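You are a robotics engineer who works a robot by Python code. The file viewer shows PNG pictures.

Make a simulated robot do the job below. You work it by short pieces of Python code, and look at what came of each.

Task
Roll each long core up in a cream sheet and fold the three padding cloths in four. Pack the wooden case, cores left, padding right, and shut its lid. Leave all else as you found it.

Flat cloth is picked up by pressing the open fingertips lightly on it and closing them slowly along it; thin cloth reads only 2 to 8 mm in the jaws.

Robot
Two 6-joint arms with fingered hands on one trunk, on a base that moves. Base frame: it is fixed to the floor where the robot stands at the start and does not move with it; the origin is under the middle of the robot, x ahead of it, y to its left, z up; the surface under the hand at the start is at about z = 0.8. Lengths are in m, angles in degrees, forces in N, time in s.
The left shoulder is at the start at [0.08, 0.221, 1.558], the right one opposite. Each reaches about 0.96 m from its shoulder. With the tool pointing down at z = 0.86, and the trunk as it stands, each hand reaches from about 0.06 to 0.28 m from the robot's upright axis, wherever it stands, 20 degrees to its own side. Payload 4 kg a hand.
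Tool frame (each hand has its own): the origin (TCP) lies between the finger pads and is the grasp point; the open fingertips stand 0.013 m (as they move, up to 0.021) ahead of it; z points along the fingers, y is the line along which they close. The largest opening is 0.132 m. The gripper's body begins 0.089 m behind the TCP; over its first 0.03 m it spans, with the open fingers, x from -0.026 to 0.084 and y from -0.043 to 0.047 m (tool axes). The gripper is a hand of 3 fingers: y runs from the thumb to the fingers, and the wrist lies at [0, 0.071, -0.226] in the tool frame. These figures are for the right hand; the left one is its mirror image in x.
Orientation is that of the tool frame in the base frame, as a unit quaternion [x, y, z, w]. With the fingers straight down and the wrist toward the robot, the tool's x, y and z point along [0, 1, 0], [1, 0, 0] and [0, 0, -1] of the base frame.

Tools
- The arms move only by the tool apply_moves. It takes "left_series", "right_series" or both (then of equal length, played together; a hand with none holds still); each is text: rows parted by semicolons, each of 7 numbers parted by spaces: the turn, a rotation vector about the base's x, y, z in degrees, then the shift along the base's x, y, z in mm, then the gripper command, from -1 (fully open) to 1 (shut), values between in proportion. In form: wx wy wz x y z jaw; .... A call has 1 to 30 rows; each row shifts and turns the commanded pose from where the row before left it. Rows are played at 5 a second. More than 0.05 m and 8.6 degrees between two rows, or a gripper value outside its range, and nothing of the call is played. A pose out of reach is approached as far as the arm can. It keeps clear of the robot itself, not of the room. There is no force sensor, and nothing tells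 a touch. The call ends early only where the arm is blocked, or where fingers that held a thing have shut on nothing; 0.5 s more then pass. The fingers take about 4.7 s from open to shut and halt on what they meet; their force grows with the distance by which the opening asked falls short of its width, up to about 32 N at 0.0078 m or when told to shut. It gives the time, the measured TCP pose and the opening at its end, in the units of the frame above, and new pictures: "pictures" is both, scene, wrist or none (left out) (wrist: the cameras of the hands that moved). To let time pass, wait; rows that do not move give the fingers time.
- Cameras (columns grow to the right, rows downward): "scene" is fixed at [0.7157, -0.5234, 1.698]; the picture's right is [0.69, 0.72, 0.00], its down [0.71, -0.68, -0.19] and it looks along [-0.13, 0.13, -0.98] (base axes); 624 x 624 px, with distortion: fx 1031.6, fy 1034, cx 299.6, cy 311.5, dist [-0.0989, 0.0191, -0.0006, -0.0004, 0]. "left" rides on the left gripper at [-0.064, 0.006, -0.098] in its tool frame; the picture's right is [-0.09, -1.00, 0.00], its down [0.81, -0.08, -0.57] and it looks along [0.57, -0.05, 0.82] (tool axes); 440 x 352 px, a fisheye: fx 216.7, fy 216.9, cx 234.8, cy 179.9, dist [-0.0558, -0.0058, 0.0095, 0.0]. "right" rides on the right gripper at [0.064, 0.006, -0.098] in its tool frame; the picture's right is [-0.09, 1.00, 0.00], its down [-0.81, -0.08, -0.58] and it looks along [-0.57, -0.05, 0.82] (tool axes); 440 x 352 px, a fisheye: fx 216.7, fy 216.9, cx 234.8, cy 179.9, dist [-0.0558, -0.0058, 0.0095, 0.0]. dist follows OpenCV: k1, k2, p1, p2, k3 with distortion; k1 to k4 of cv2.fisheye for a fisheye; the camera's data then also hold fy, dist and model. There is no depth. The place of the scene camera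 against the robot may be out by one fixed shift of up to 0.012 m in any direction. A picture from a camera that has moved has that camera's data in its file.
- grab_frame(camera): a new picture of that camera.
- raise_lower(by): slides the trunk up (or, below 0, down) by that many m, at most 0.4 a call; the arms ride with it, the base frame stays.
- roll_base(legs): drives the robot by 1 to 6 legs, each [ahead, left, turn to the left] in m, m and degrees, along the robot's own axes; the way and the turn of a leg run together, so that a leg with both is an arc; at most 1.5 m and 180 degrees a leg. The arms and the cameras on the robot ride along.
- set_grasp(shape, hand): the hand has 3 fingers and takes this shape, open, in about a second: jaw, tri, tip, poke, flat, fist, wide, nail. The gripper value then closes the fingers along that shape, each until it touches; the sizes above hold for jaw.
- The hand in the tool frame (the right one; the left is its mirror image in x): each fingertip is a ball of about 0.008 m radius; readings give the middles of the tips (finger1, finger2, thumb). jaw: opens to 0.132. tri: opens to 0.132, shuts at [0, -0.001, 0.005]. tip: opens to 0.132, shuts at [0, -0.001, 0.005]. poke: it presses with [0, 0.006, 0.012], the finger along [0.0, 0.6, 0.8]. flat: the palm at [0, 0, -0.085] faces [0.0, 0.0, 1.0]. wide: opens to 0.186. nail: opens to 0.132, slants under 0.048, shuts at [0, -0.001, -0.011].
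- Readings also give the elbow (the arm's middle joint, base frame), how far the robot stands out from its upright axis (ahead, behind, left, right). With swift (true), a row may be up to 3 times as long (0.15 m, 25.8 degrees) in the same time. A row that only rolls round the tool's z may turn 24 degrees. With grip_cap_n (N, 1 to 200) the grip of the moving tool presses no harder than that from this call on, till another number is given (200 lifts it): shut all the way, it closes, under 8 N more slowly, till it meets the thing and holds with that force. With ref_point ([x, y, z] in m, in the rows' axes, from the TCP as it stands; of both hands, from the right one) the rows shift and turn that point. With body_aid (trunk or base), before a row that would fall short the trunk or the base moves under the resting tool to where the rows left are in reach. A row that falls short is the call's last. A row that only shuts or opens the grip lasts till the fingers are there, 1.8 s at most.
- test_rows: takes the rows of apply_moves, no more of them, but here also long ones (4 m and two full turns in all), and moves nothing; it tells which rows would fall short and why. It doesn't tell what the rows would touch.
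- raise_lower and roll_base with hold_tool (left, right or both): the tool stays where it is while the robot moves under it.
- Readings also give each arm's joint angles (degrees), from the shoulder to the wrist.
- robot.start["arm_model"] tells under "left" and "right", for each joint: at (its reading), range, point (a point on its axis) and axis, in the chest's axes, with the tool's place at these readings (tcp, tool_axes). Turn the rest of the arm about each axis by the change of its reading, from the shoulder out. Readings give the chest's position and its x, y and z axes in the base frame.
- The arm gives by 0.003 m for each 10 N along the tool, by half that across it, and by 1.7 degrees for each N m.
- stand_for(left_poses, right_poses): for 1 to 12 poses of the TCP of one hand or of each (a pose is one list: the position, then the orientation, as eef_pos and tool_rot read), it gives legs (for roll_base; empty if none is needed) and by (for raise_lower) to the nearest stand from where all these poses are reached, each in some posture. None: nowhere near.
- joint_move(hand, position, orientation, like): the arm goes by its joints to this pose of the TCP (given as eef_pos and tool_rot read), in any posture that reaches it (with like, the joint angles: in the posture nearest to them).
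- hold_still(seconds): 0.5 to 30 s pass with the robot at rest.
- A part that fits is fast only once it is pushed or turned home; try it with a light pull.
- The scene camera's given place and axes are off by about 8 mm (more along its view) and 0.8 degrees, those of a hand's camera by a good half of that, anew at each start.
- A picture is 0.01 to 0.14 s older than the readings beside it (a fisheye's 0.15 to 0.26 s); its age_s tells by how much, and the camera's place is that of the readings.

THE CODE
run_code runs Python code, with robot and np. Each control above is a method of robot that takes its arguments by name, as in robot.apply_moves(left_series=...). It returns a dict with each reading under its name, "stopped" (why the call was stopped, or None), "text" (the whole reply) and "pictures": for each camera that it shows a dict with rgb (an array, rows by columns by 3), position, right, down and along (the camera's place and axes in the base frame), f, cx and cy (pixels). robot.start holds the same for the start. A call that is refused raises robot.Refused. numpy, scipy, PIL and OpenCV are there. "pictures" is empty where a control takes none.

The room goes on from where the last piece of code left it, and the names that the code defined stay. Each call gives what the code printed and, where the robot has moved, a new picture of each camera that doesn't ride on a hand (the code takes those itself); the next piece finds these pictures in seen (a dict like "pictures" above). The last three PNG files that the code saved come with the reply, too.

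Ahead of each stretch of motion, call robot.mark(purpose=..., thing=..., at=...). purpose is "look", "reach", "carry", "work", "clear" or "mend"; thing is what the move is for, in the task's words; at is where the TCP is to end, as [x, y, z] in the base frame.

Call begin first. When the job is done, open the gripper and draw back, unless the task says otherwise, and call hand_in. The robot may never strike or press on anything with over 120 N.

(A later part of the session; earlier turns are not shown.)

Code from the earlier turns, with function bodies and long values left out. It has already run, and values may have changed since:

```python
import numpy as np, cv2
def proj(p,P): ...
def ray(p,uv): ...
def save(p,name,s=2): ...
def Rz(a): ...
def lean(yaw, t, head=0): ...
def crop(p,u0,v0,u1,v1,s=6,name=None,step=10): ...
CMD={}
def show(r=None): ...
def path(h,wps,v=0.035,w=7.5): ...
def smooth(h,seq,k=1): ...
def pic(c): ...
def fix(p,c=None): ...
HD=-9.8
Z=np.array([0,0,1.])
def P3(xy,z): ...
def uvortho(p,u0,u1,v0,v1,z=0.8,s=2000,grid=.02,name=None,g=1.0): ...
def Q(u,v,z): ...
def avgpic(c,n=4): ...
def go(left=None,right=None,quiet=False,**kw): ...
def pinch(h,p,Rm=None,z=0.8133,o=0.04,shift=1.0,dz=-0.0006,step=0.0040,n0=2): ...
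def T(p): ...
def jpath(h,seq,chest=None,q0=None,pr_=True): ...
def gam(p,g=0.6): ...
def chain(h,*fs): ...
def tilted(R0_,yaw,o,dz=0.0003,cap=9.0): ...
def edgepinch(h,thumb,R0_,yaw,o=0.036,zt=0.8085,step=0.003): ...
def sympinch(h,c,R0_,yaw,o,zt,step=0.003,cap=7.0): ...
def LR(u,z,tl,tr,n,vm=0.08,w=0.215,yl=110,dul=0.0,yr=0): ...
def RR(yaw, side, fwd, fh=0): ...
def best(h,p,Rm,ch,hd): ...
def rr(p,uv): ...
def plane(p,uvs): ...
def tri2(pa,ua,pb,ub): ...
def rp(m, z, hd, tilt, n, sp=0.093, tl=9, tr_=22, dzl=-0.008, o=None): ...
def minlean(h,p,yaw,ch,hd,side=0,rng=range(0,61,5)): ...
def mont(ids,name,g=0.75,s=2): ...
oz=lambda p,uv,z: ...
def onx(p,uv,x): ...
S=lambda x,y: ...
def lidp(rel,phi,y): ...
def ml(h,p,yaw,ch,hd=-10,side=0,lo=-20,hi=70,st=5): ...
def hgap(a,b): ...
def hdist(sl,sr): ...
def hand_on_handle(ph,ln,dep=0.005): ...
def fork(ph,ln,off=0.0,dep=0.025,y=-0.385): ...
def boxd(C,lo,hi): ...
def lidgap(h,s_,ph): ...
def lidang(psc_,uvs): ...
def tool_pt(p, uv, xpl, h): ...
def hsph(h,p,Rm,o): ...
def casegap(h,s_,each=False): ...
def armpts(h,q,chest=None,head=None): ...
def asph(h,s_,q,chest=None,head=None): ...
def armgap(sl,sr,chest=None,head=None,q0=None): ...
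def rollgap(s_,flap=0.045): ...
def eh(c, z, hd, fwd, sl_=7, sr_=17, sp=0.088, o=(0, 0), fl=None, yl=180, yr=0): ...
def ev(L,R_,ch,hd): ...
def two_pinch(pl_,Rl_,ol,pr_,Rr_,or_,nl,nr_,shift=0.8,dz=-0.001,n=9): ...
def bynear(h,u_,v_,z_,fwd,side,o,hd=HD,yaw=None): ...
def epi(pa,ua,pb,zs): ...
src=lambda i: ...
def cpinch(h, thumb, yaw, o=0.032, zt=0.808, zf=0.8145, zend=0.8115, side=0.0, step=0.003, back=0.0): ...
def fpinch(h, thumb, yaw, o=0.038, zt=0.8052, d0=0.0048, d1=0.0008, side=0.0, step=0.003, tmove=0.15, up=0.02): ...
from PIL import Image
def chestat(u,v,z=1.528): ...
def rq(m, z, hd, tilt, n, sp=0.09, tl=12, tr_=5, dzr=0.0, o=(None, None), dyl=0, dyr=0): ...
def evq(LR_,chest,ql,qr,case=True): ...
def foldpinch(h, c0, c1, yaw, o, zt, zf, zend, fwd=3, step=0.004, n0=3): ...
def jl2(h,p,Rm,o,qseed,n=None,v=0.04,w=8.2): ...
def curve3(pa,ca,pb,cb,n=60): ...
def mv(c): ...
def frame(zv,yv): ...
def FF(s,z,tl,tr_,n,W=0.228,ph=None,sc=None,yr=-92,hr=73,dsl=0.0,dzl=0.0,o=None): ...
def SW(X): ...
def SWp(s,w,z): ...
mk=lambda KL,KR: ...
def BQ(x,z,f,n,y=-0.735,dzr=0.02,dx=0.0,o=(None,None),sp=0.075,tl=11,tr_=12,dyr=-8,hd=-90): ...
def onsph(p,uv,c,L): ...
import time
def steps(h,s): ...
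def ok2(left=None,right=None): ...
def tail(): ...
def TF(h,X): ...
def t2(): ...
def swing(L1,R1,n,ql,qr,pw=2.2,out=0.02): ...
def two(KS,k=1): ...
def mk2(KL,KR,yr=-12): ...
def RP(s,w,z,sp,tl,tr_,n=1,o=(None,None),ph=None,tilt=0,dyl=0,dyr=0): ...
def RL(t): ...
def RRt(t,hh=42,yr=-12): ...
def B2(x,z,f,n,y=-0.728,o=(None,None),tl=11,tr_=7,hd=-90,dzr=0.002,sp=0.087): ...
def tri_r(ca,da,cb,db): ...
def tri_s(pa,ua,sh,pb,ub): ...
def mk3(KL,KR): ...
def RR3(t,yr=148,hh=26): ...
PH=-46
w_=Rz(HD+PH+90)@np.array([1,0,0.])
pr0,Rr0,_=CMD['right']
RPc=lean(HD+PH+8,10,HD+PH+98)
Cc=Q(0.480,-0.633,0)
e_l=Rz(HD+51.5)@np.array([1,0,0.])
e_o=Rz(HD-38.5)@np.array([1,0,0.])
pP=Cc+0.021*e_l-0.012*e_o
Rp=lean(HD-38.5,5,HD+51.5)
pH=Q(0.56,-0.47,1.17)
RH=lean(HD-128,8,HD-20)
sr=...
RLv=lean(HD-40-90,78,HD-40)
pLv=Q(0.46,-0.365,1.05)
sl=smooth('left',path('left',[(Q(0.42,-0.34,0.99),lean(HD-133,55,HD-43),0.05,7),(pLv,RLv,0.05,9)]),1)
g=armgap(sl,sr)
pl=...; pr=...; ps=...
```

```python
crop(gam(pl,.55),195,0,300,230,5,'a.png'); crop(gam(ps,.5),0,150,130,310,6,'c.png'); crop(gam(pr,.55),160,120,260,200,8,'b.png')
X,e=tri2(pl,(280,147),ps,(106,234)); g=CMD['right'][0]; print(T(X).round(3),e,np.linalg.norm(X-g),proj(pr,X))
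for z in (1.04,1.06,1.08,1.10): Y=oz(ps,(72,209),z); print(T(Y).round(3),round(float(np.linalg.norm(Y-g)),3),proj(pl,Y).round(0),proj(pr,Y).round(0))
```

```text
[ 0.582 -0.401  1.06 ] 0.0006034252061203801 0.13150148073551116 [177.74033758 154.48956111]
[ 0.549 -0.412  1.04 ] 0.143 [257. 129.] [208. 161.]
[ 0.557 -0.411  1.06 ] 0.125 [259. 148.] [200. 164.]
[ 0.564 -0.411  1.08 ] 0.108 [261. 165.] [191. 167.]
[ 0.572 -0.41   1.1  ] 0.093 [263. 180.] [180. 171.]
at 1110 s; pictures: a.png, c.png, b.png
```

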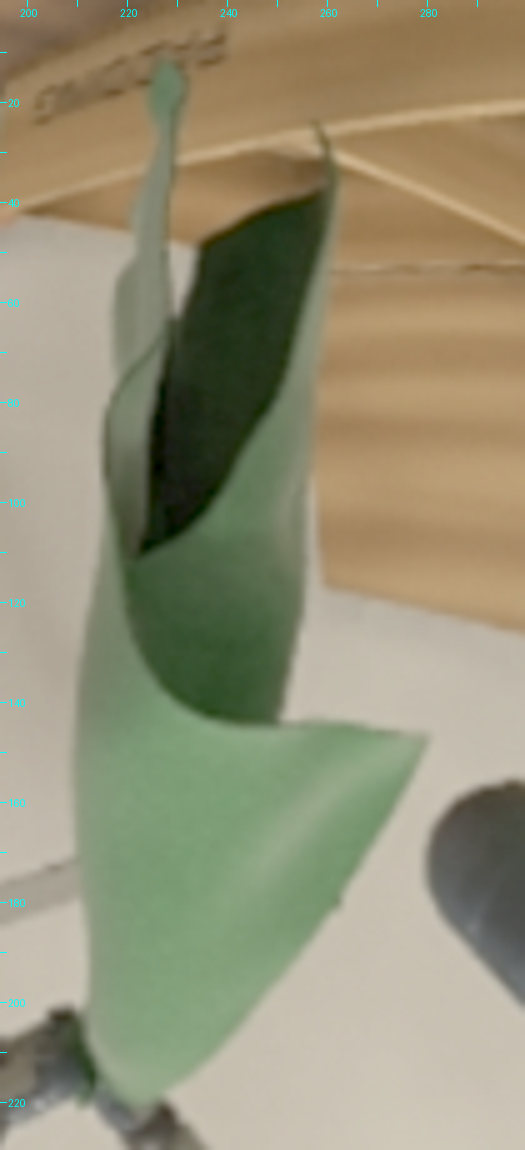

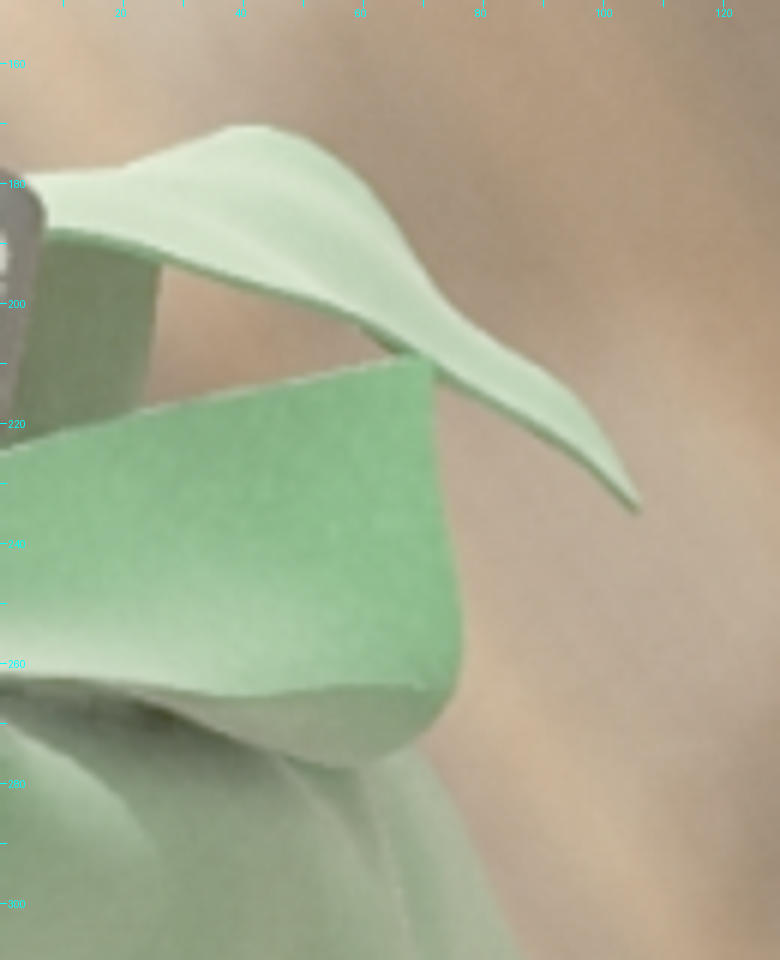

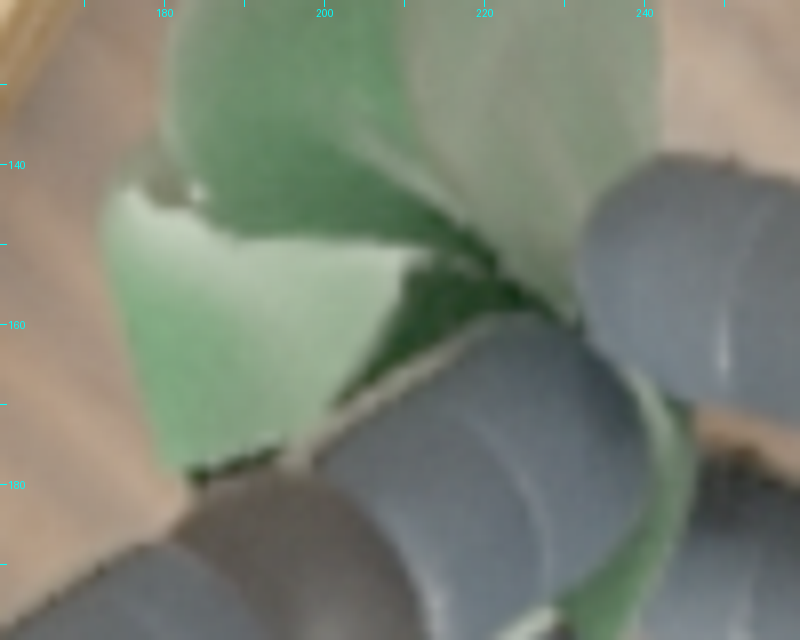

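```python
g0=CMD['right'][0].copy(); PLa=pl; c=np.asarray(fix(pl)['position'])
for uv in [(257.5,24),(228,11)]:
    d=ray(pl,uv)[0]; print(uv,[(T(c+t*d).round(3).tolist(),round(float(np.linalg.norm(c+t*d-g0)),3)) for t in (0.20,0.23,0.26,0.29)])
pH=Q(0.545,-0.435,1.33); sr=path('right',[(pH,lean(HD-128,16,HD-20),None,12)]); _=jpath('right',sr[-1:])
RLv=lean(HD-42+90,115,HD-42); pLv=Q(0.485,-0.36,1.03)
sl=smooth('left',jl2('left',pLv,RLv,0.028,[-5,-3,0,70,115,-80,-42]),1); print(len(sl)); _=jpath('left',sl[::5]+sl[-1:])
g=armgap(sl,sr); print(g.min(),min(casegap('left',s) for s in sl))
```

```text
(257.5, 24) [([0.53, -0.409, 0.94], 0.239), ([0.554, -0.425, 0.93], 0.244), ([0.577, -0.441, 0.92], 0.252), ([0.6, -0.457, 0.91], 0.264)]
(228, 11) [([0.511, -0.427, 0.931], 0.248), ([0.531, -0.446, 0.919], 0.254), ([0.551, -0.465, 0.907], 0.263), ([0.571, -0.484, 0.895], 0.275)]
[ 0.545 -0.435  1.33 ] [-19, 33, 0, 126, 14, -113, 153] 0.000
27
[ 0.467 -0.353  1.028] [-33, -25, 0, 107, -76, -37, -11] 0.000
[ 0.467 -0.311  0.911] [-27, -20, 0, 97, -40, -48, -19] 0.000
[ 0.424 -0.325  0.824] [-21, -15, 0, 88, -5, -59, -26] 0.000
[ 0.388 -0.385  0.815] [-15, -10, 0, 78, 31, -70, -34] 0.000
[ 0.405 -0.427  0.892] [-9, -5, 0, 68, 66, -81, -41] 0.000
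[ 0.471 -0.382  1.008] [-3, 0, 0, 58, 102, -93, -49] 0.000
[ 0.485 -0.36   1.03 ] [-2, 1, 0, 56, 109, -95, -50] 0.000
0.167 -0.026173994232709274
at 1110 s; pictures: none, as the robot has not moved
```

```python
sl=smooth('left',path('left',[(Q(0.46,-0.335,1.05),lean(HD-85,82,HD-41),0.04,6),(Q(0.46,-0.33,1.045),lean(HD-42,90,HD-42),0.035,6),(Q(0.465,-0.335,1.04),lean(HD+3,100,HD-42),0.03,7),(pLv,RLv,0.028,7)]),1)
_=jpath('left',sl[::4]); g=armgap(sl,sr); print(g.min(),min(casegap('left',s) for s in sl),steps('left',sl))
robot.mark(purpose='mend',thing='green padding cloth corner',at=pLv.tolist())
if ok2(sl,sr) and min(casegap('left',s) for s in sl)>0.03:
    r=go(sl,sr); robot.hold_still(seconds=1.0)
    pl=avgpic('left',3); pr=avgpic('right',3); ps=pic('scene')
    Image.fromarray(np.hstack([gam(pl)['rgb'],gam(pr)['rgb']])).resize((1760,704),Image.LANCZOS).save('b.png')
```

```text
[ 0.46 -0.36  1.05] [-32, -26, 0, 110, -73, -33, -13] 0.000
[ 0.46 -0.34  1.05] [-23, -27, 0, 115, -28, -33, -31] 0.000
[ 0.46  -0.332  1.047] [-12, -26, 0, 115, 14, -41, -48] 0.000
[ 0.461 -0.331  1.044] [-3, -23, 0, 110, 43, -54, -53] 0.000
[ 0.464 -0.334  1.041] [3, -19, 0, 100, 65, -67, -52] 0.000
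[ 0.471 -0.342  1.037] [4, -12, 0, 86, 84, -79, -50] 0.000
[ 0.482 -0.356  1.031] [0, -2, 0, 63, 104, -91, -50] 0.000
0.152 0.07548827284660187 (np.float64(0.005000000000000018), np.float64(7.666846642476003))
26 rows: every row is in reach
left fingertips at the last pose, as now bent (base frame): [[0.44, -0.415, 1.042], [0.446, -0.423, 1.021], [0.39, -0.46, 1.031]]
right fingertips at the last pose, as now bent (base frame): [[0.466, -0.535, 1.328], [0.45, -0.518, 1.321], [0.466, -0.518, 1.327]]
t 1116.9 stopped None base [-0.0699, -0.3782, -9.5] chest z 1.5282
left [ 0.4143 -0.436   1.0288] err mm [-2.3  1.3 -1.2] ang 0.4 open 0.0294 q [-2, -1, 0, 58, 110, -95, -50]
right [ 0.462  -0.5222  1.3277] err mm [-1.  -0.8 -2.3] ang 0.5 open 0.0067 q [-20, 32, 0, 128, 13, -114, 153]
at 1118 s; pictures: scene, b.png
```

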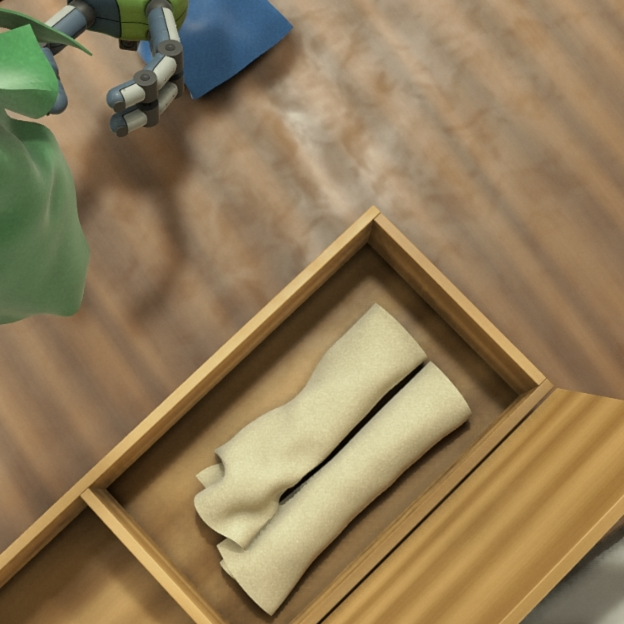

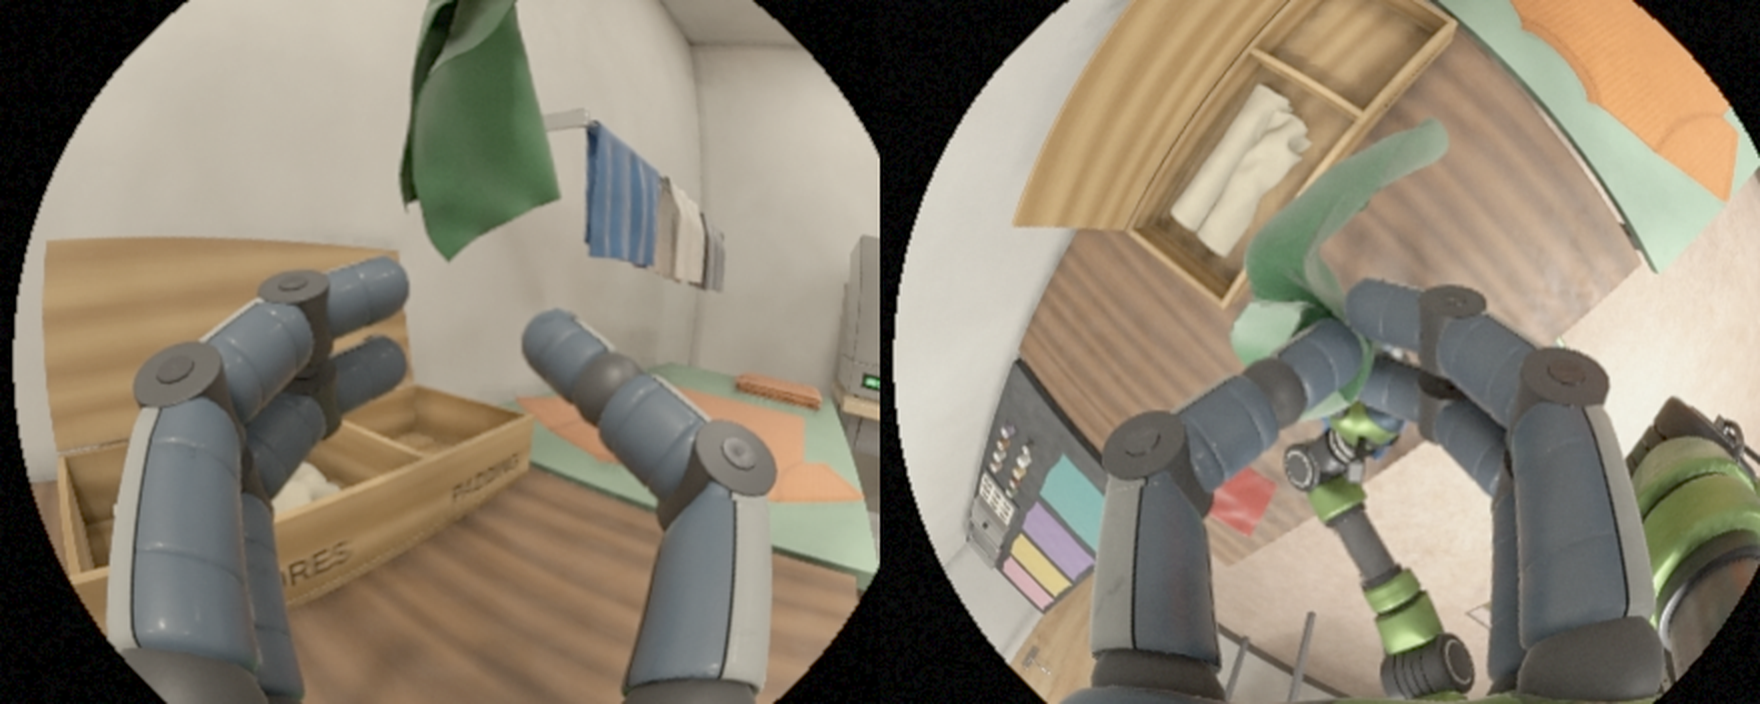

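```python
pl=avgpic('left',4); ps=avgpic('scene',2); pr=avgpic('right',3)
crop(gam(pl,.5),185,0,300,145,7,'a.png'); crop(gam(ps,.5),0,100,120,340,4,'c.png',step=20)
g=CMD['right'][0]; c=np.asarray(fix(pl)['position'])
for uv in [(224.5,130),(203,105),(280,99)]:
    d=ray(pl,uv)[0]; print(uv)
    for t in (0.15,0.18,0.21,0.24,0.27): Y=c+t*d; print('  ',T(Y).round(3),round(float(np.linalg.norm(Y-g)),3),proj(ps,Y).round(0),proj(pr,Y).round(0))
```

```text
(224.5, 130)
   [ 0.518 -0.382  1.053] 0.284 [ 81. 141.] [238. 154.]
   [ 0.54  -0.402  1.054] 0.278 [ 73. 184.] [238. 138.]
   [ 0.563 -0.422  1.056] 0.275 [ 65. 227.] [237. 122.]
   [ 0.586 -0.441  1.057] 0.276 [ 56. 272.] [237. 105.]
   [ 0.608 -0.461  1.059] 0.28 [ 48. 317.] [236.  89.]
(203, 105)
   [ 0.526 -0.368  1.069] 0.27 [101. 132.] [228. 158.]
   [ 0.551 -0.385  1.074] 0.261 [ 97. 173.] [225. 142.]
   [ 0.575 -0.402  1.079] 0.255 [ 93. 216.] [222. 125.]
   [ 0.599 -0.419  1.083] 0.253 [ 89. 261.] [219. 108.]
   [ 0.624 -0.436  1.088] 0.254 [ 85. 306.] [216.  91.]
(280, 99)
   [ 0.489 -0.404  1.078] 0.26 [ 21. 111.] [257. 162.]
   [ 0.506 -0.428  1.084] 0.249 [ -1. 148.] [262. 147.]
   [ 0.522 -0.452  1.091] 0.241 [-23. 186.] [266. 130.]
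   [ 0.539 -0.476  1.097] 0.236 [-46. 226.] [271. 113.]
   [ 0.556 -0.5    1.104] 0.235 [-70. 268.] [275.  95.]
at 1118 s; pictures: a.png, c.png
```

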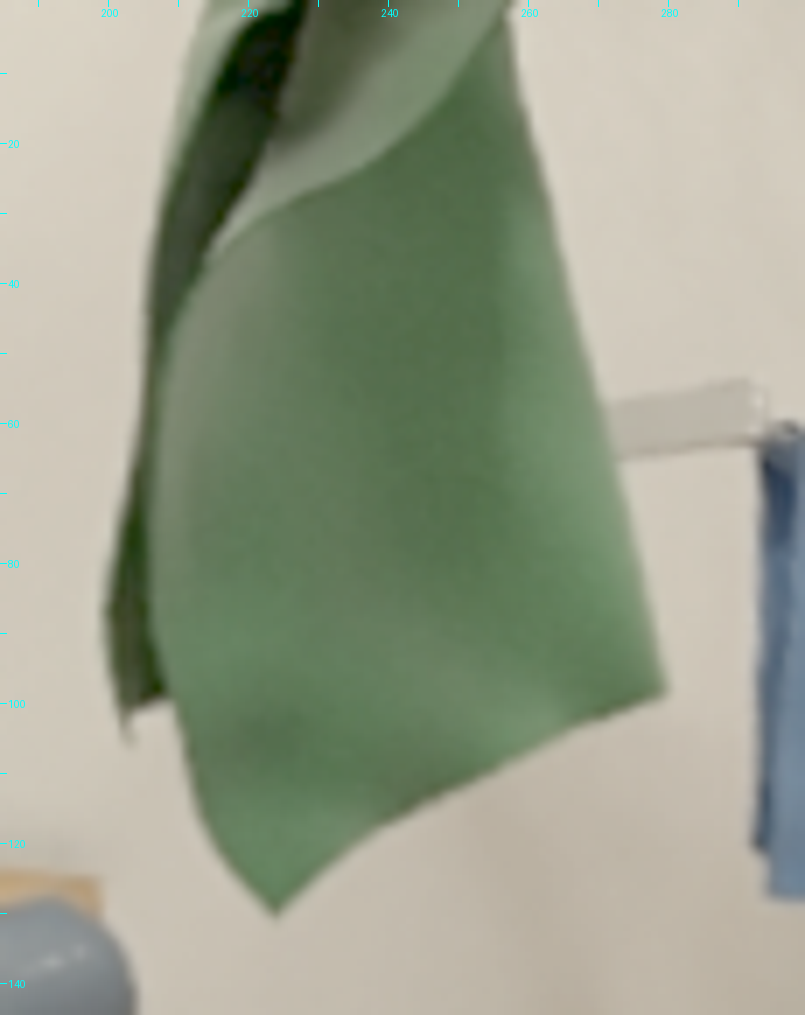

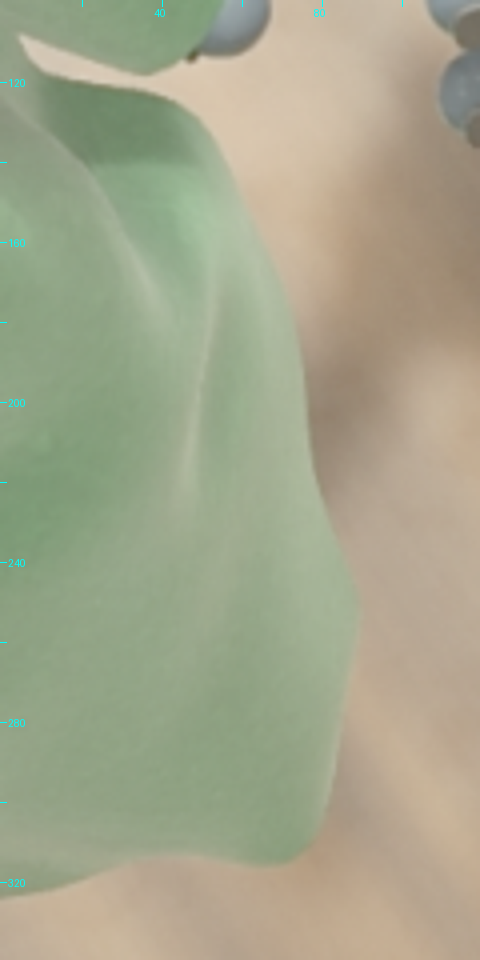

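```python
import inspect, time
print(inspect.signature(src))
pl=avgpic('left'); pr=avgpic('right'); ps=avgpic('scene',2)
save(pl,'l.png',2); save(pr,'r.png',2); save(ps,'s.png',1)
show()
import linecache
ks=[k for k in linecache.cache.keys()]
print(len(ks), ks[-5:])
```

```text
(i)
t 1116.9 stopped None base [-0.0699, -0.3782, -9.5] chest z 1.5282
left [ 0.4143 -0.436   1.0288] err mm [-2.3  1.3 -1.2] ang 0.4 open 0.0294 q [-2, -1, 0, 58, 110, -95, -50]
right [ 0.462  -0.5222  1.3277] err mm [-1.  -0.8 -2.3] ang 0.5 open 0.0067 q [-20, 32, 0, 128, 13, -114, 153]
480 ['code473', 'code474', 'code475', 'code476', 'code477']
at 1118 s; pictures: l.png, r.png, s.png
```

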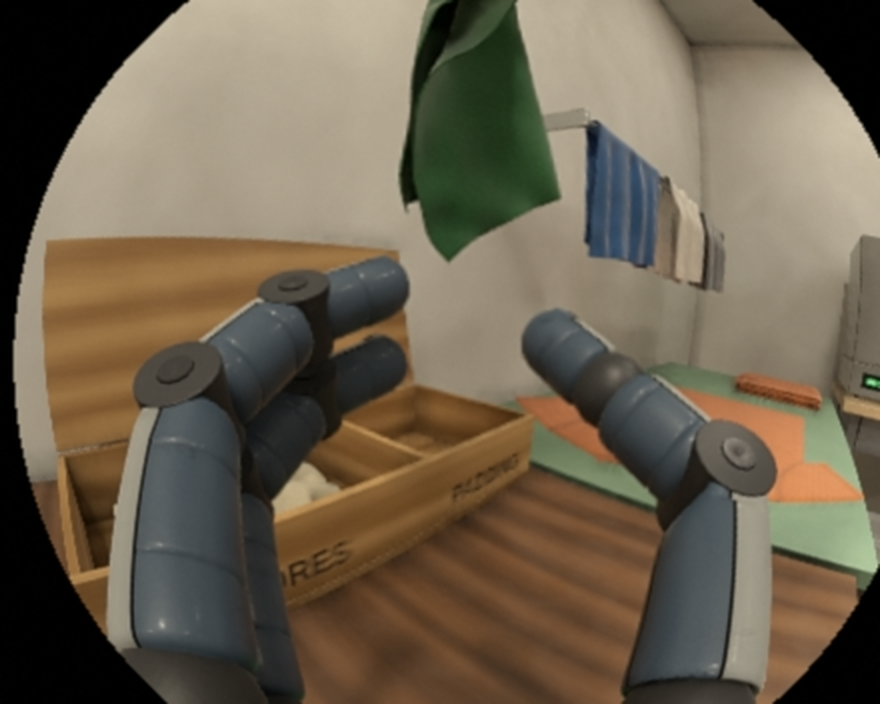

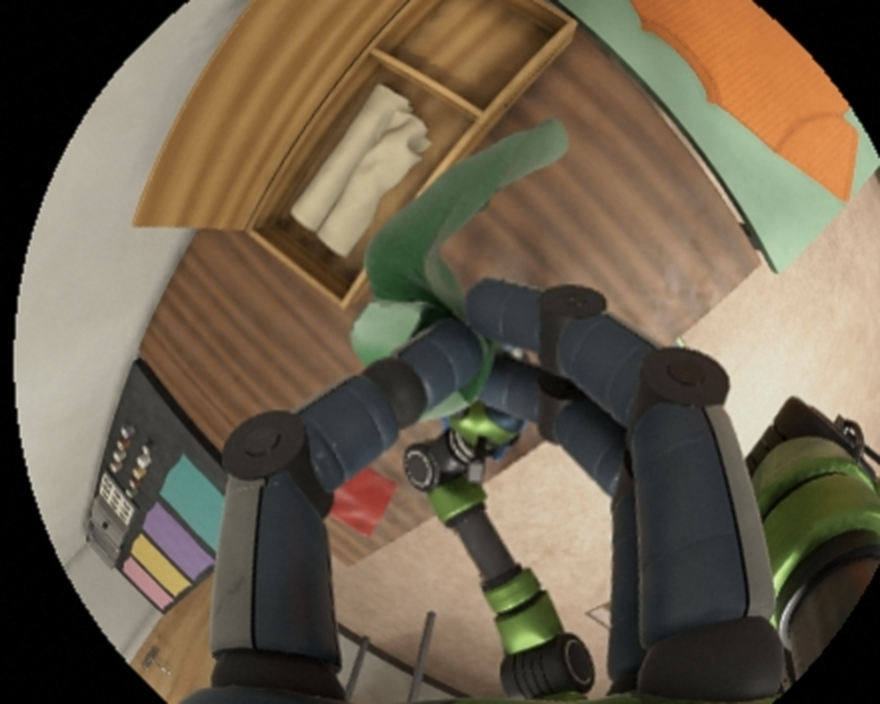

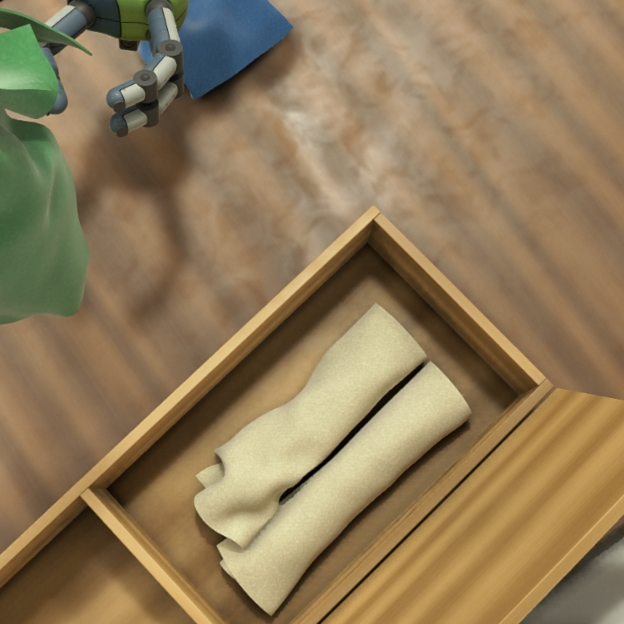

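```python
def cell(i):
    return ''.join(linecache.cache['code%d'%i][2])
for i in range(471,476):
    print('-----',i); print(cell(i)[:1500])
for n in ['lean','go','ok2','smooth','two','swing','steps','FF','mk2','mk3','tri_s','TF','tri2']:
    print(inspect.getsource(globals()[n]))
```

```text
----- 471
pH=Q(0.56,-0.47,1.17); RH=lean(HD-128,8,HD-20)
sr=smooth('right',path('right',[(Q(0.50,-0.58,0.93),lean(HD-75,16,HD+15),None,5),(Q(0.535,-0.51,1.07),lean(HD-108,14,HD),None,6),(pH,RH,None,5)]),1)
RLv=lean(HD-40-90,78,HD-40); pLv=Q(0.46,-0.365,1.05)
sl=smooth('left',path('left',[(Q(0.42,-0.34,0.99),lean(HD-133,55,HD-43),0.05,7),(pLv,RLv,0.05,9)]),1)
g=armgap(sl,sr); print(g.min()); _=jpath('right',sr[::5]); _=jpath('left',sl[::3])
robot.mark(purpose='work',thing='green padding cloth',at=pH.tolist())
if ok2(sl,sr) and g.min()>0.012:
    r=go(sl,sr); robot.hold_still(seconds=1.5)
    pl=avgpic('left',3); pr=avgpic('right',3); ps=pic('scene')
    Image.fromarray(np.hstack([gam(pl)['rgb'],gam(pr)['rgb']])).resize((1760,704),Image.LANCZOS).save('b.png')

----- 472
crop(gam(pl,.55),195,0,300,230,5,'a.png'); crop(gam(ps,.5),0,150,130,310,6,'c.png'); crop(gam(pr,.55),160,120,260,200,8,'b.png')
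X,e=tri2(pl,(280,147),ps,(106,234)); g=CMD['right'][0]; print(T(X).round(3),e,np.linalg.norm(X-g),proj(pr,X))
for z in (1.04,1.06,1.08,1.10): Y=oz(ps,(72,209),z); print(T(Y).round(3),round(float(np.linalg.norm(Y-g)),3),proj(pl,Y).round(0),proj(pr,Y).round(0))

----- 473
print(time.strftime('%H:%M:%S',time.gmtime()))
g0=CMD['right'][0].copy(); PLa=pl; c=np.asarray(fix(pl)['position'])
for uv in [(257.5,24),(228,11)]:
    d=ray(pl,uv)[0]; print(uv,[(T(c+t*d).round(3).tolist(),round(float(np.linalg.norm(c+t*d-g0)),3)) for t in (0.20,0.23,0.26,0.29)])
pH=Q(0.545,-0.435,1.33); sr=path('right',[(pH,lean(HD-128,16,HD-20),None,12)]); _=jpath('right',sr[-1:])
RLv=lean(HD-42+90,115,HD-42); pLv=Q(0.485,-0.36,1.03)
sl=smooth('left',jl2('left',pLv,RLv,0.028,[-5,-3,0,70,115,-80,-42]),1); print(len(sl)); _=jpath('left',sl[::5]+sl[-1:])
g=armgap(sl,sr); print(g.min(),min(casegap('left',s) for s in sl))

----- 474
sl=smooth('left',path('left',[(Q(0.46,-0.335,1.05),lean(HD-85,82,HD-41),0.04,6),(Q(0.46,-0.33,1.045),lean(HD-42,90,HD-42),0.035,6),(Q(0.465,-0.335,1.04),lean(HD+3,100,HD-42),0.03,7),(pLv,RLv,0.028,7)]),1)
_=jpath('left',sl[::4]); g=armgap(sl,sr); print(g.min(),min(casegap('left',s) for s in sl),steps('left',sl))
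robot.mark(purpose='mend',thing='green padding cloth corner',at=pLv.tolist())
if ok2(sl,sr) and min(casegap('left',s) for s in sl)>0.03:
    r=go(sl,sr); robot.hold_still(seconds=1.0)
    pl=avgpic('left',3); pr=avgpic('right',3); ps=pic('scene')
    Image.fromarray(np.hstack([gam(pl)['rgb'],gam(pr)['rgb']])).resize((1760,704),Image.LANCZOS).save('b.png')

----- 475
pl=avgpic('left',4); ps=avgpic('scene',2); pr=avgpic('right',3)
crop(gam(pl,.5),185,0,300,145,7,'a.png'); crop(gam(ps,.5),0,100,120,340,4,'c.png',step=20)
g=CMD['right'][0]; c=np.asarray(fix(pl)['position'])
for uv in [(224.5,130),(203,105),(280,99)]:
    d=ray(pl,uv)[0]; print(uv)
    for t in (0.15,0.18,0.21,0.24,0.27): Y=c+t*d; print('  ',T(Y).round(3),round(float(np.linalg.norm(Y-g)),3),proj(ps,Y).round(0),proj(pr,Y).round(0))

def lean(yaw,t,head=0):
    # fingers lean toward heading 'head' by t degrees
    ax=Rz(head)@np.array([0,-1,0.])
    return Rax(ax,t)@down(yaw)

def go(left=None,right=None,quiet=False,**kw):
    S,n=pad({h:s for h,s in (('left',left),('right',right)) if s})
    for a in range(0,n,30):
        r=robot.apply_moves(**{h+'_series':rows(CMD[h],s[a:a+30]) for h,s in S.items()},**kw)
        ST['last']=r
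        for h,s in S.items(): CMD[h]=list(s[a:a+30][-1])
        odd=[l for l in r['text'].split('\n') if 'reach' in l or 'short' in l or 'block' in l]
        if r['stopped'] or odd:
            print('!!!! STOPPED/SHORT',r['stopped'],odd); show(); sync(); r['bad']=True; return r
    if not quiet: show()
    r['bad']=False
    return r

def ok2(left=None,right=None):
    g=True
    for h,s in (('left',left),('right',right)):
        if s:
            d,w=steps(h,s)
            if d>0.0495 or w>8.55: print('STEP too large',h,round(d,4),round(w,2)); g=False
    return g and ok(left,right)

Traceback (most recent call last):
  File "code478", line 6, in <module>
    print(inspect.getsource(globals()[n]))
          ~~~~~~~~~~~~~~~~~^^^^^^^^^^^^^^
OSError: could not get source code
at 1118 s; pictures: none, as the robot has not moved
```

```python
import re
def defsrc(name):
    best=None
    for i in range(0,600):
        k='code%d'%i
        if k in linecache.cache and len(linecache.cache[k])>2:
            L=linecache.cache[k][2]
            for j,l in enumerate(L):
                if l.startswith('def %s('%name):
                    out=[l]
                    for m in L[j+1:]:
                        if m.startswith((' ','\t')): out.append(m)
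                        else: break
                    best=''.join(out)
    return best
for n in ['path','smooth','two','swing','FF','mk2','mk3','tri_s','TF','tri2','RP','BQ','B2','two_pinch']:
    try: print(defsrc(n))
    except Exception as e: print(n,e)
crop(gam(pl,.5),185,0,300,145,7,'a.png'); crop(gam(ps,.5),0,0,160,340,3,'c.png',step=20)
```

```text
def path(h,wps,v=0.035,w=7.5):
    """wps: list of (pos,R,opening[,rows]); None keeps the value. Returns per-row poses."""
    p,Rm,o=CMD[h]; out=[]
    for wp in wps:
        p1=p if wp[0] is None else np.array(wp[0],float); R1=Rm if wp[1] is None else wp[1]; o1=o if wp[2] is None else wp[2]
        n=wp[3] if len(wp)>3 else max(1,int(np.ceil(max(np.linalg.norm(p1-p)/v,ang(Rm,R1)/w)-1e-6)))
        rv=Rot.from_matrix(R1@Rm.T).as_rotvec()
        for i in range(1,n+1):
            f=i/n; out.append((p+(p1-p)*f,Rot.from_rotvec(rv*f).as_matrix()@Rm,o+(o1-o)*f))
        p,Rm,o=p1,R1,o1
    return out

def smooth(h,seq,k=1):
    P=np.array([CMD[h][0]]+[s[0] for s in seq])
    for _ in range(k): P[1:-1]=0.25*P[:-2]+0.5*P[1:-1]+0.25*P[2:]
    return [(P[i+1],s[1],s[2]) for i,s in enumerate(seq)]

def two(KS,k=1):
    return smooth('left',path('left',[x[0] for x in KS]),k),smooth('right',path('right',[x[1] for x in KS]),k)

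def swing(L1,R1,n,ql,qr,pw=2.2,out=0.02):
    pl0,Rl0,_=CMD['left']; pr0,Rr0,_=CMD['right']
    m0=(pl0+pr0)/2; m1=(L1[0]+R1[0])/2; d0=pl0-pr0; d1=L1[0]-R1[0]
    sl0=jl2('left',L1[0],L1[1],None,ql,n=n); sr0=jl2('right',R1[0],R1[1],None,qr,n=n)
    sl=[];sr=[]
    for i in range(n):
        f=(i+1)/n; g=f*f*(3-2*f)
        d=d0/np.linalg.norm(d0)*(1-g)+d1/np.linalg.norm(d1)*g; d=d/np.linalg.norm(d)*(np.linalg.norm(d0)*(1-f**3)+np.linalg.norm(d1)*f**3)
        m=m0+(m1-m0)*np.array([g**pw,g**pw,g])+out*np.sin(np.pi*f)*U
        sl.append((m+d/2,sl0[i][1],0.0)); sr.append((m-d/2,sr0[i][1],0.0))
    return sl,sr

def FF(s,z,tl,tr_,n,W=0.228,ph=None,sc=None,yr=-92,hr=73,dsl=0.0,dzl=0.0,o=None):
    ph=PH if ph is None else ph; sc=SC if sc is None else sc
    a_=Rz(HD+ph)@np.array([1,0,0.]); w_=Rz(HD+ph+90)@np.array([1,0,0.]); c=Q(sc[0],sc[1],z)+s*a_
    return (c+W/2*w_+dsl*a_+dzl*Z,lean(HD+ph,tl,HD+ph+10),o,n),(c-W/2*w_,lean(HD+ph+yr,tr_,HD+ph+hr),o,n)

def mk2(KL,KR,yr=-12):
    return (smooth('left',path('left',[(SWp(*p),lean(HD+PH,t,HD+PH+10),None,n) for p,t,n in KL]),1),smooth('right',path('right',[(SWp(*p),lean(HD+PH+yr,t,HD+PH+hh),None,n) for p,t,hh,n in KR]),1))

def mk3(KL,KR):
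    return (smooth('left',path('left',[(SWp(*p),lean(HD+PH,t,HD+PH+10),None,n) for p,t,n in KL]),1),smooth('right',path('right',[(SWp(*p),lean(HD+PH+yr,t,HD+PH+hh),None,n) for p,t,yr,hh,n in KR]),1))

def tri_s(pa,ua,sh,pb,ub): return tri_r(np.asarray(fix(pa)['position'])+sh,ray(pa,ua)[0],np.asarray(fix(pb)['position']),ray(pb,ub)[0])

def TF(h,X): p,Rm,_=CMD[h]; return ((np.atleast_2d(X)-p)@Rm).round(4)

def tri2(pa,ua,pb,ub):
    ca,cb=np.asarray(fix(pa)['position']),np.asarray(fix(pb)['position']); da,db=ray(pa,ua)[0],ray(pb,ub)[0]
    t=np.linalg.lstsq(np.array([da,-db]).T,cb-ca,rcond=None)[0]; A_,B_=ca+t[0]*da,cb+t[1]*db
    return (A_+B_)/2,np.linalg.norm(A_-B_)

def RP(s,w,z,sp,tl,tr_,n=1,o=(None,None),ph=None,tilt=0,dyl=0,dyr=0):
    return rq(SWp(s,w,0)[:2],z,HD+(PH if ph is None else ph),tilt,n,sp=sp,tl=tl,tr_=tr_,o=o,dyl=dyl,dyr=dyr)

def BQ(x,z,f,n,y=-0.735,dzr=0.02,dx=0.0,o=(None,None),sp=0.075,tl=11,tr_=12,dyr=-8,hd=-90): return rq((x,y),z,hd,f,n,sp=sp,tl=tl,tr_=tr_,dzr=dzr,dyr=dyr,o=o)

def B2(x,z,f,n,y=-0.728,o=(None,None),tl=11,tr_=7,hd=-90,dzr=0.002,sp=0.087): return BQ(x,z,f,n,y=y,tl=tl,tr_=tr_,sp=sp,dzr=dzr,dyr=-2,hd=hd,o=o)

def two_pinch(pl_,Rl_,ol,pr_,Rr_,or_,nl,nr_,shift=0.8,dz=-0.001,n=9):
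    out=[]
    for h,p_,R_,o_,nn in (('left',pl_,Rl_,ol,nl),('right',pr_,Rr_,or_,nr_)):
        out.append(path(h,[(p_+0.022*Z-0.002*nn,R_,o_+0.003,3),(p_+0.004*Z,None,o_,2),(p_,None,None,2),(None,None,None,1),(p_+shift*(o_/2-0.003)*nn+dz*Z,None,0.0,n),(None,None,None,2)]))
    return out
at 1118 s; pictures: a.png, c.png
```

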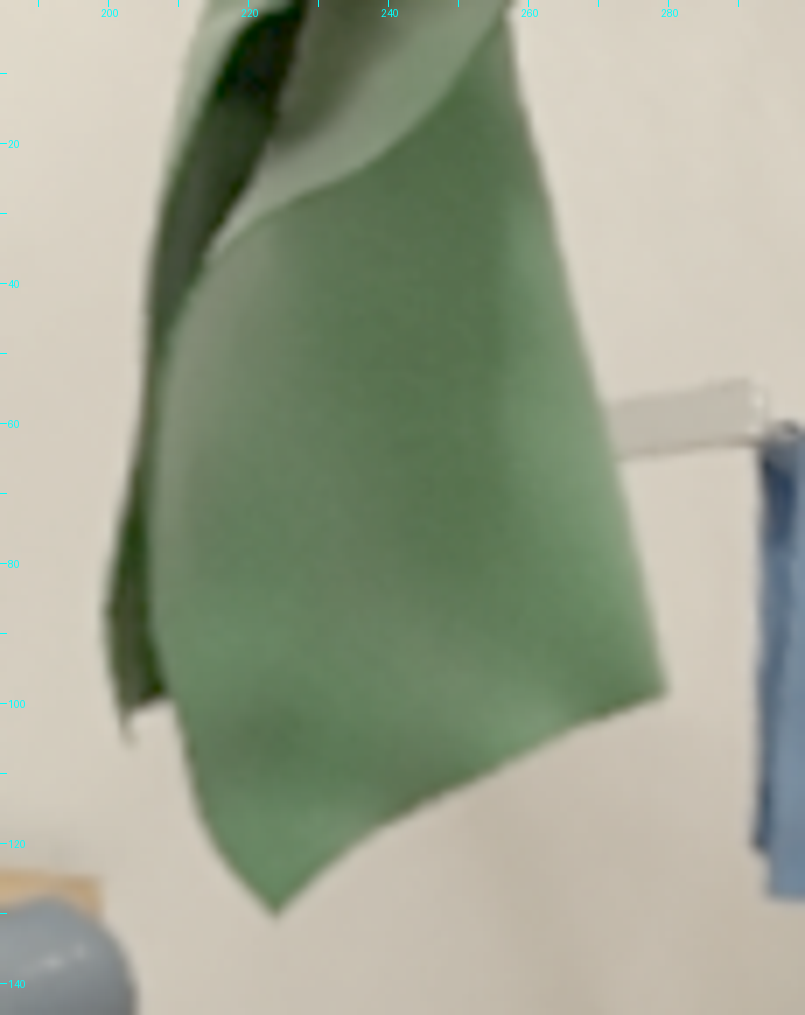

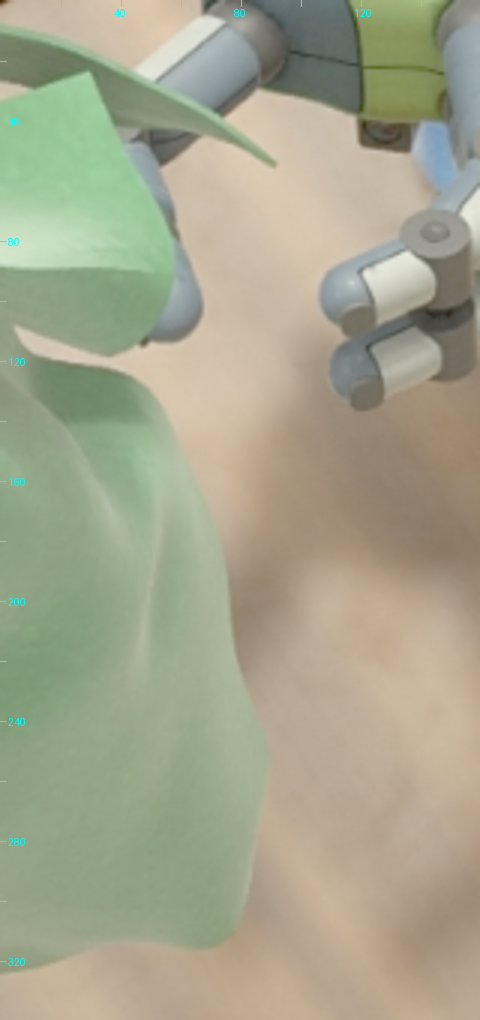

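```python
crop(gam(pr,.55),170,45,300,215,6,'b.png')
X,e=tri2(pl,(280,99),pr,(283,68)); print(T(X).round(3),e, np.linalg.norm(X-CMD['right'][0]))
c=np.asarray(fix(pl)['position'])
for uv in [(224.5,130),(203,105)]:
    d=ray(pl,uv)[0]; print(uv)
    for t in (0.13,0.15,0.17,0.19,0.21,0.24,0.27): Y=c+t*d; print('  ',T(Y).round(3),'grip',round(float(np.linalg.norm(Y-CMD['right'][0])),3),'closed',round(float(np.linalg.norm(Y-X)),3),proj(ps,Y).round(0),proj(pr,Y).round(0))
```

```text
[ 0.581 -0.536  1.114] 0.00013973730457504018 0.24137387565727622
(224.5, 130)
   [ 0.503 -0.369  1.052] grip 0.289 closed 0.195 [ 86. 114.] [238. 165.]
   [ 0.518 -0.382  1.053] grip 0.284 closed 0.177 [ 81. 141.] [238. 154.]
   [ 0.533 -0.395  1.054] grip 0.279 closed 0.161 [ 75. 170.] [238. 144.]
   [ 0.548 -0.408  1.055] grip 0.276 closed 0.145 [ 70. 198.] [237. 133.]
   [ 0.563 -0.422  1.056] grip 0.275 closed 0.13 [ 65. 227.] [237. 122.]
   [ 0.586 -0.441  1.057] grip 0.276 closed 0.111 [ 56. 272.] [237. 105.]
   [ 0.608 -0.461  1.059] grip 0.28 closed 0.097 [ 48. 317.] [236.  89.]
(203, 105)
   [ 0.51  -0.357  1.066] grip 0.278 closed 0.199 [103. 105.] [230. 168.]
   [ 0.526 -0.368  1.069] grip 0.27 closed 0.182 [101. 132.] [228. 158.]
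   [ 0.543 -0.38   1.072] grip 0.264 closed 0.167 [ 98. 159.] [226. 147.]
   [ 0.559 -0.391  1.075] grip 0.259 closed 0.152 [ 96. 187.] [224. 137.]
   [ 0.575 -0.402  1.079] grip 0.255 closed 0.139 [ 93. 216.] [222. 125.]
   [ 0.599 -0.419  1.083] grip 0.253 closed 0.123 [ 89. 261.] [219. 108.]
   [ 0.624 -0.436  1.088] grip 0.254 closed 0.112 [ 85. 306.] [216.  91.]
at 1118 s; pictures: b.png
```

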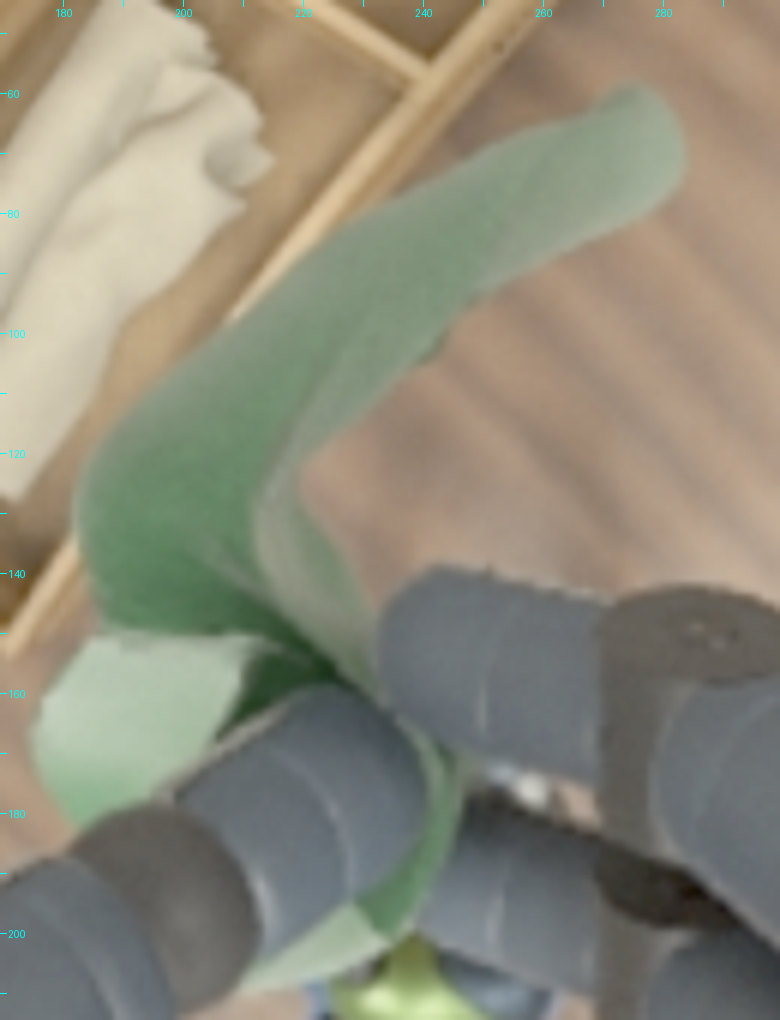

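```python
PLa=pl; g0=CMD['right'][0].copy()
RH=Rz(42)@CMD['right'][1]; pH=Q(0.535,-0.45,1.33)
sr=path('right',[(pH,RH,None,9)]); _=jpath('right',sr[::4])
RLv=lean(HD-48+90,120,HD-48); pLv=Q(0.515,-0.365,1.035)
sl=path('left',[(pLv,RLv,0.028,9)]); _=jpath('left',sl[::4])
g=armgap(sl,sr); print(g.min(),min(casegap('left',s) for s in sl))
robot.mark(purpose='reach',thing='green padding cloth corner',at=pLv.tolist())
if ok2(sl,sr) and g.min()>0.012:
    r=go(sl,sr); robot.hold_still(seconds=1.0)
    pl=avgpic('left',4); pr=avgpic('right',3); ps=pic('scene')
    Image.fromarray(np.hstack([gam(pl)['rgb'],gam(pr)['rgb']])).resize((1760,704),Image.LANCZOS).save('b.png')
    crop(gam(pl,.5),175,0,310,170,6,'a.png')
```

```text
[ 0.544 -0.437  1.33 ] [-18, 33, 0, 127, 18, -114, 151] 0.000
[ 0.539 -0.443  1.33 ] [-12, 33, 0, 126, 37, -115, 142] 0.014
[ 0.535 -0.45   1.33 ] [-8, 35, 0, 122, 55, -115, 133] 0.047
[ 0.488 -0.361  1.031] [-2, 2, 0, 54, 109, -96, -51] 0.000
[ 0.502 -0.363  1.033] [-2, 7, 0, 46, 109, -100, -54] 0.000
[ 0.515 -0.365  1.035] [-2, 14, 0, 35, 107, -105, -59] 0.000
0.228 0.06299999999999983
9 rows: right hand would fall short: row 4 (row 4: joint 5 at its end (1 is at the shoulder); short by 0.003 m and 4.0 degrees; no clear posture reaches the last pose from here; it does with the base -0.071 m ahead and -0.071 to the left; it does with the tool turned by [14.0, -2.0, 4.0] degrees about the base axes; with body_aid the robot looks for a place from which the rows are in reach)
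left fingertips at the last pose, as now bent (base frame): [[0.461, -0.433, 1.048], [0.468, -0.443, 1.027], [0.426, -0.461, 1.037]]
right fingertips at the last pose, as now bent (base frame): [[0.461, -0.542, 1.328], [0.438, -0.539, 1.321], [0.45, -0.529, 1.327]]
at 1118 s; pictures: scene
```

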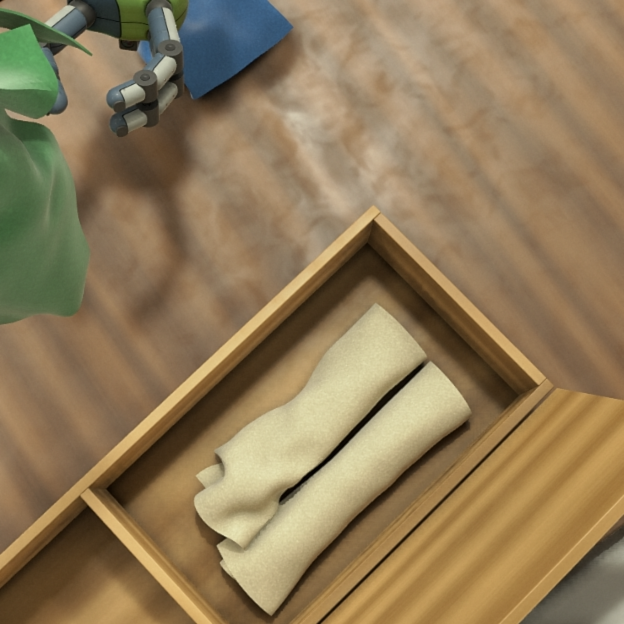

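```python
for z,t,hh,u in [(1.33,24,10,0.535),(1.33,30,10,0.535),(1.31,24,0,0.535),(1.31,24,-20,0.535),(1.33,24,-20,0.535),(1.30,20,0,0.535),(1.33,20,-20,0.55)]:
    RH=lean(HD-86,t,HD+hh); pH=Q(u,-0.45,z)
    sr=path('right',[(pH,RH,None,9)]); print(z,t,hh,u,end=' '); _=jpath('right',sr[-1:])
```

```text
1.33 24 10 0.535 [ 0.535 -0.45   1.33 ] [-10, 31, 0, 128, 48, -115, 126] 0.031
1.33 30 10 0.535 [ 0.535 -0.45   1.33 ] [-10, 27, 0, 132, 46, -115, 122] 0.006
1.31 24 0 0.535 [ 0.535 -0.45   1.31 ] [-12, 29, 0, 128, 41, -115, 123] 0.034
1.31 24 -20 0.535 [ 0.535 -0.45   1.31 ] [-16, 31, 0, 126, 32, -115, 121] 0.074
1.33 24 -20 0.535 [ 0.535 -0.45   1.33 ] [-16, 35, 0, 126, 34, -115, 124] 0.091
1.3 20 0 0.535 [ 0.535 -0.45   1.3  ] [-11, 29, 0, 126, 43, -115, 125] 0.041
1.33 20 -20 0.55 [ 0.55 -0.45  1.33] [-14, 37, 0, 121, 38, -115, 126] 0.088
at 1118 s; pictures: none, as the robot has not moved
```

```python
RH=lean(HD-88,32,HD+12); pH=Q(0.535,-0.45,1.33)
sr=path('right',[(pH,RH,None,9)]); _=jpath('right',sr[::4])
RLv=lean(HD-48+90,118,HD-48); pLv=Q(0.505,-0.365,1.035)
sl=path('left',[(pLv,RLv,0.028,9)])
g=armgap(sl,sr); print(g.min(),min(casegap('left',s) for s in sl))
robot.mark(purpose='reach',thing='green padding cloth corner',at=pLv.tolist())
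if ok2(sl,sr) and g.min()>0.012:
    r=go(sl,sr); robot.hold_still(seconds=1.0)
    pl=avgpic('left',4); pr=avgpic('right',3); ps=pic('scene')
    Image.fromarray(np.hstack([gam(pl)['rgb'],gam(pr)['rgb']])).resize((1760,704),Image.LANCZOS).save('b.png')
    crop(gam(pl,.5),175,0,310,170,6,'a.png')
```

```text
[ 0.544 -0.437  1.33 ] [-19, 32, 0, 128, 17, -112, 149] 0.000
[ 0.539 -0.443  1.33 ] [-14, 28, 0, 132, 31, -112, 136] 0.000
[ 0.535 -0.45   1.33 ] [-9, 26, 0, 134, 46, -113, 122] 0.000
0.227 0.06989942681038841
9 rows: every row is in reach
left fingertips at the last pose, as now bent (base frame): [[0.451, -0.431, 1.048], [0.457, -0.441, 1.027], [0.416, -0.459, 1.037]]
right fingertips at the last pose, as now bent (base frame): [[0.46, -0.542, 1.331], [0.44, -0.539, 1.319], [0.45, -0.529, 1.328]]
t 1120.6 stopped None base [-0.0699, -0.3782, -9.5] chest z 1.5282
left [ 0.4333 -0.4442  1.0343] err mm [-2.2  1.4 -0.7] ang 0.3 open 0.0294 q [-1, 8, 0, 46, 107, -103, -53]
right [ 0.4495 -0.5347  1.328 ] err mm [-1.1 -0.2 -2. ] ang 0.4 open 0.0067 q [-10, 25, 0, 135, 45, -113, 122]
at 1122 s; pictures: scene, b.png, a.png
```

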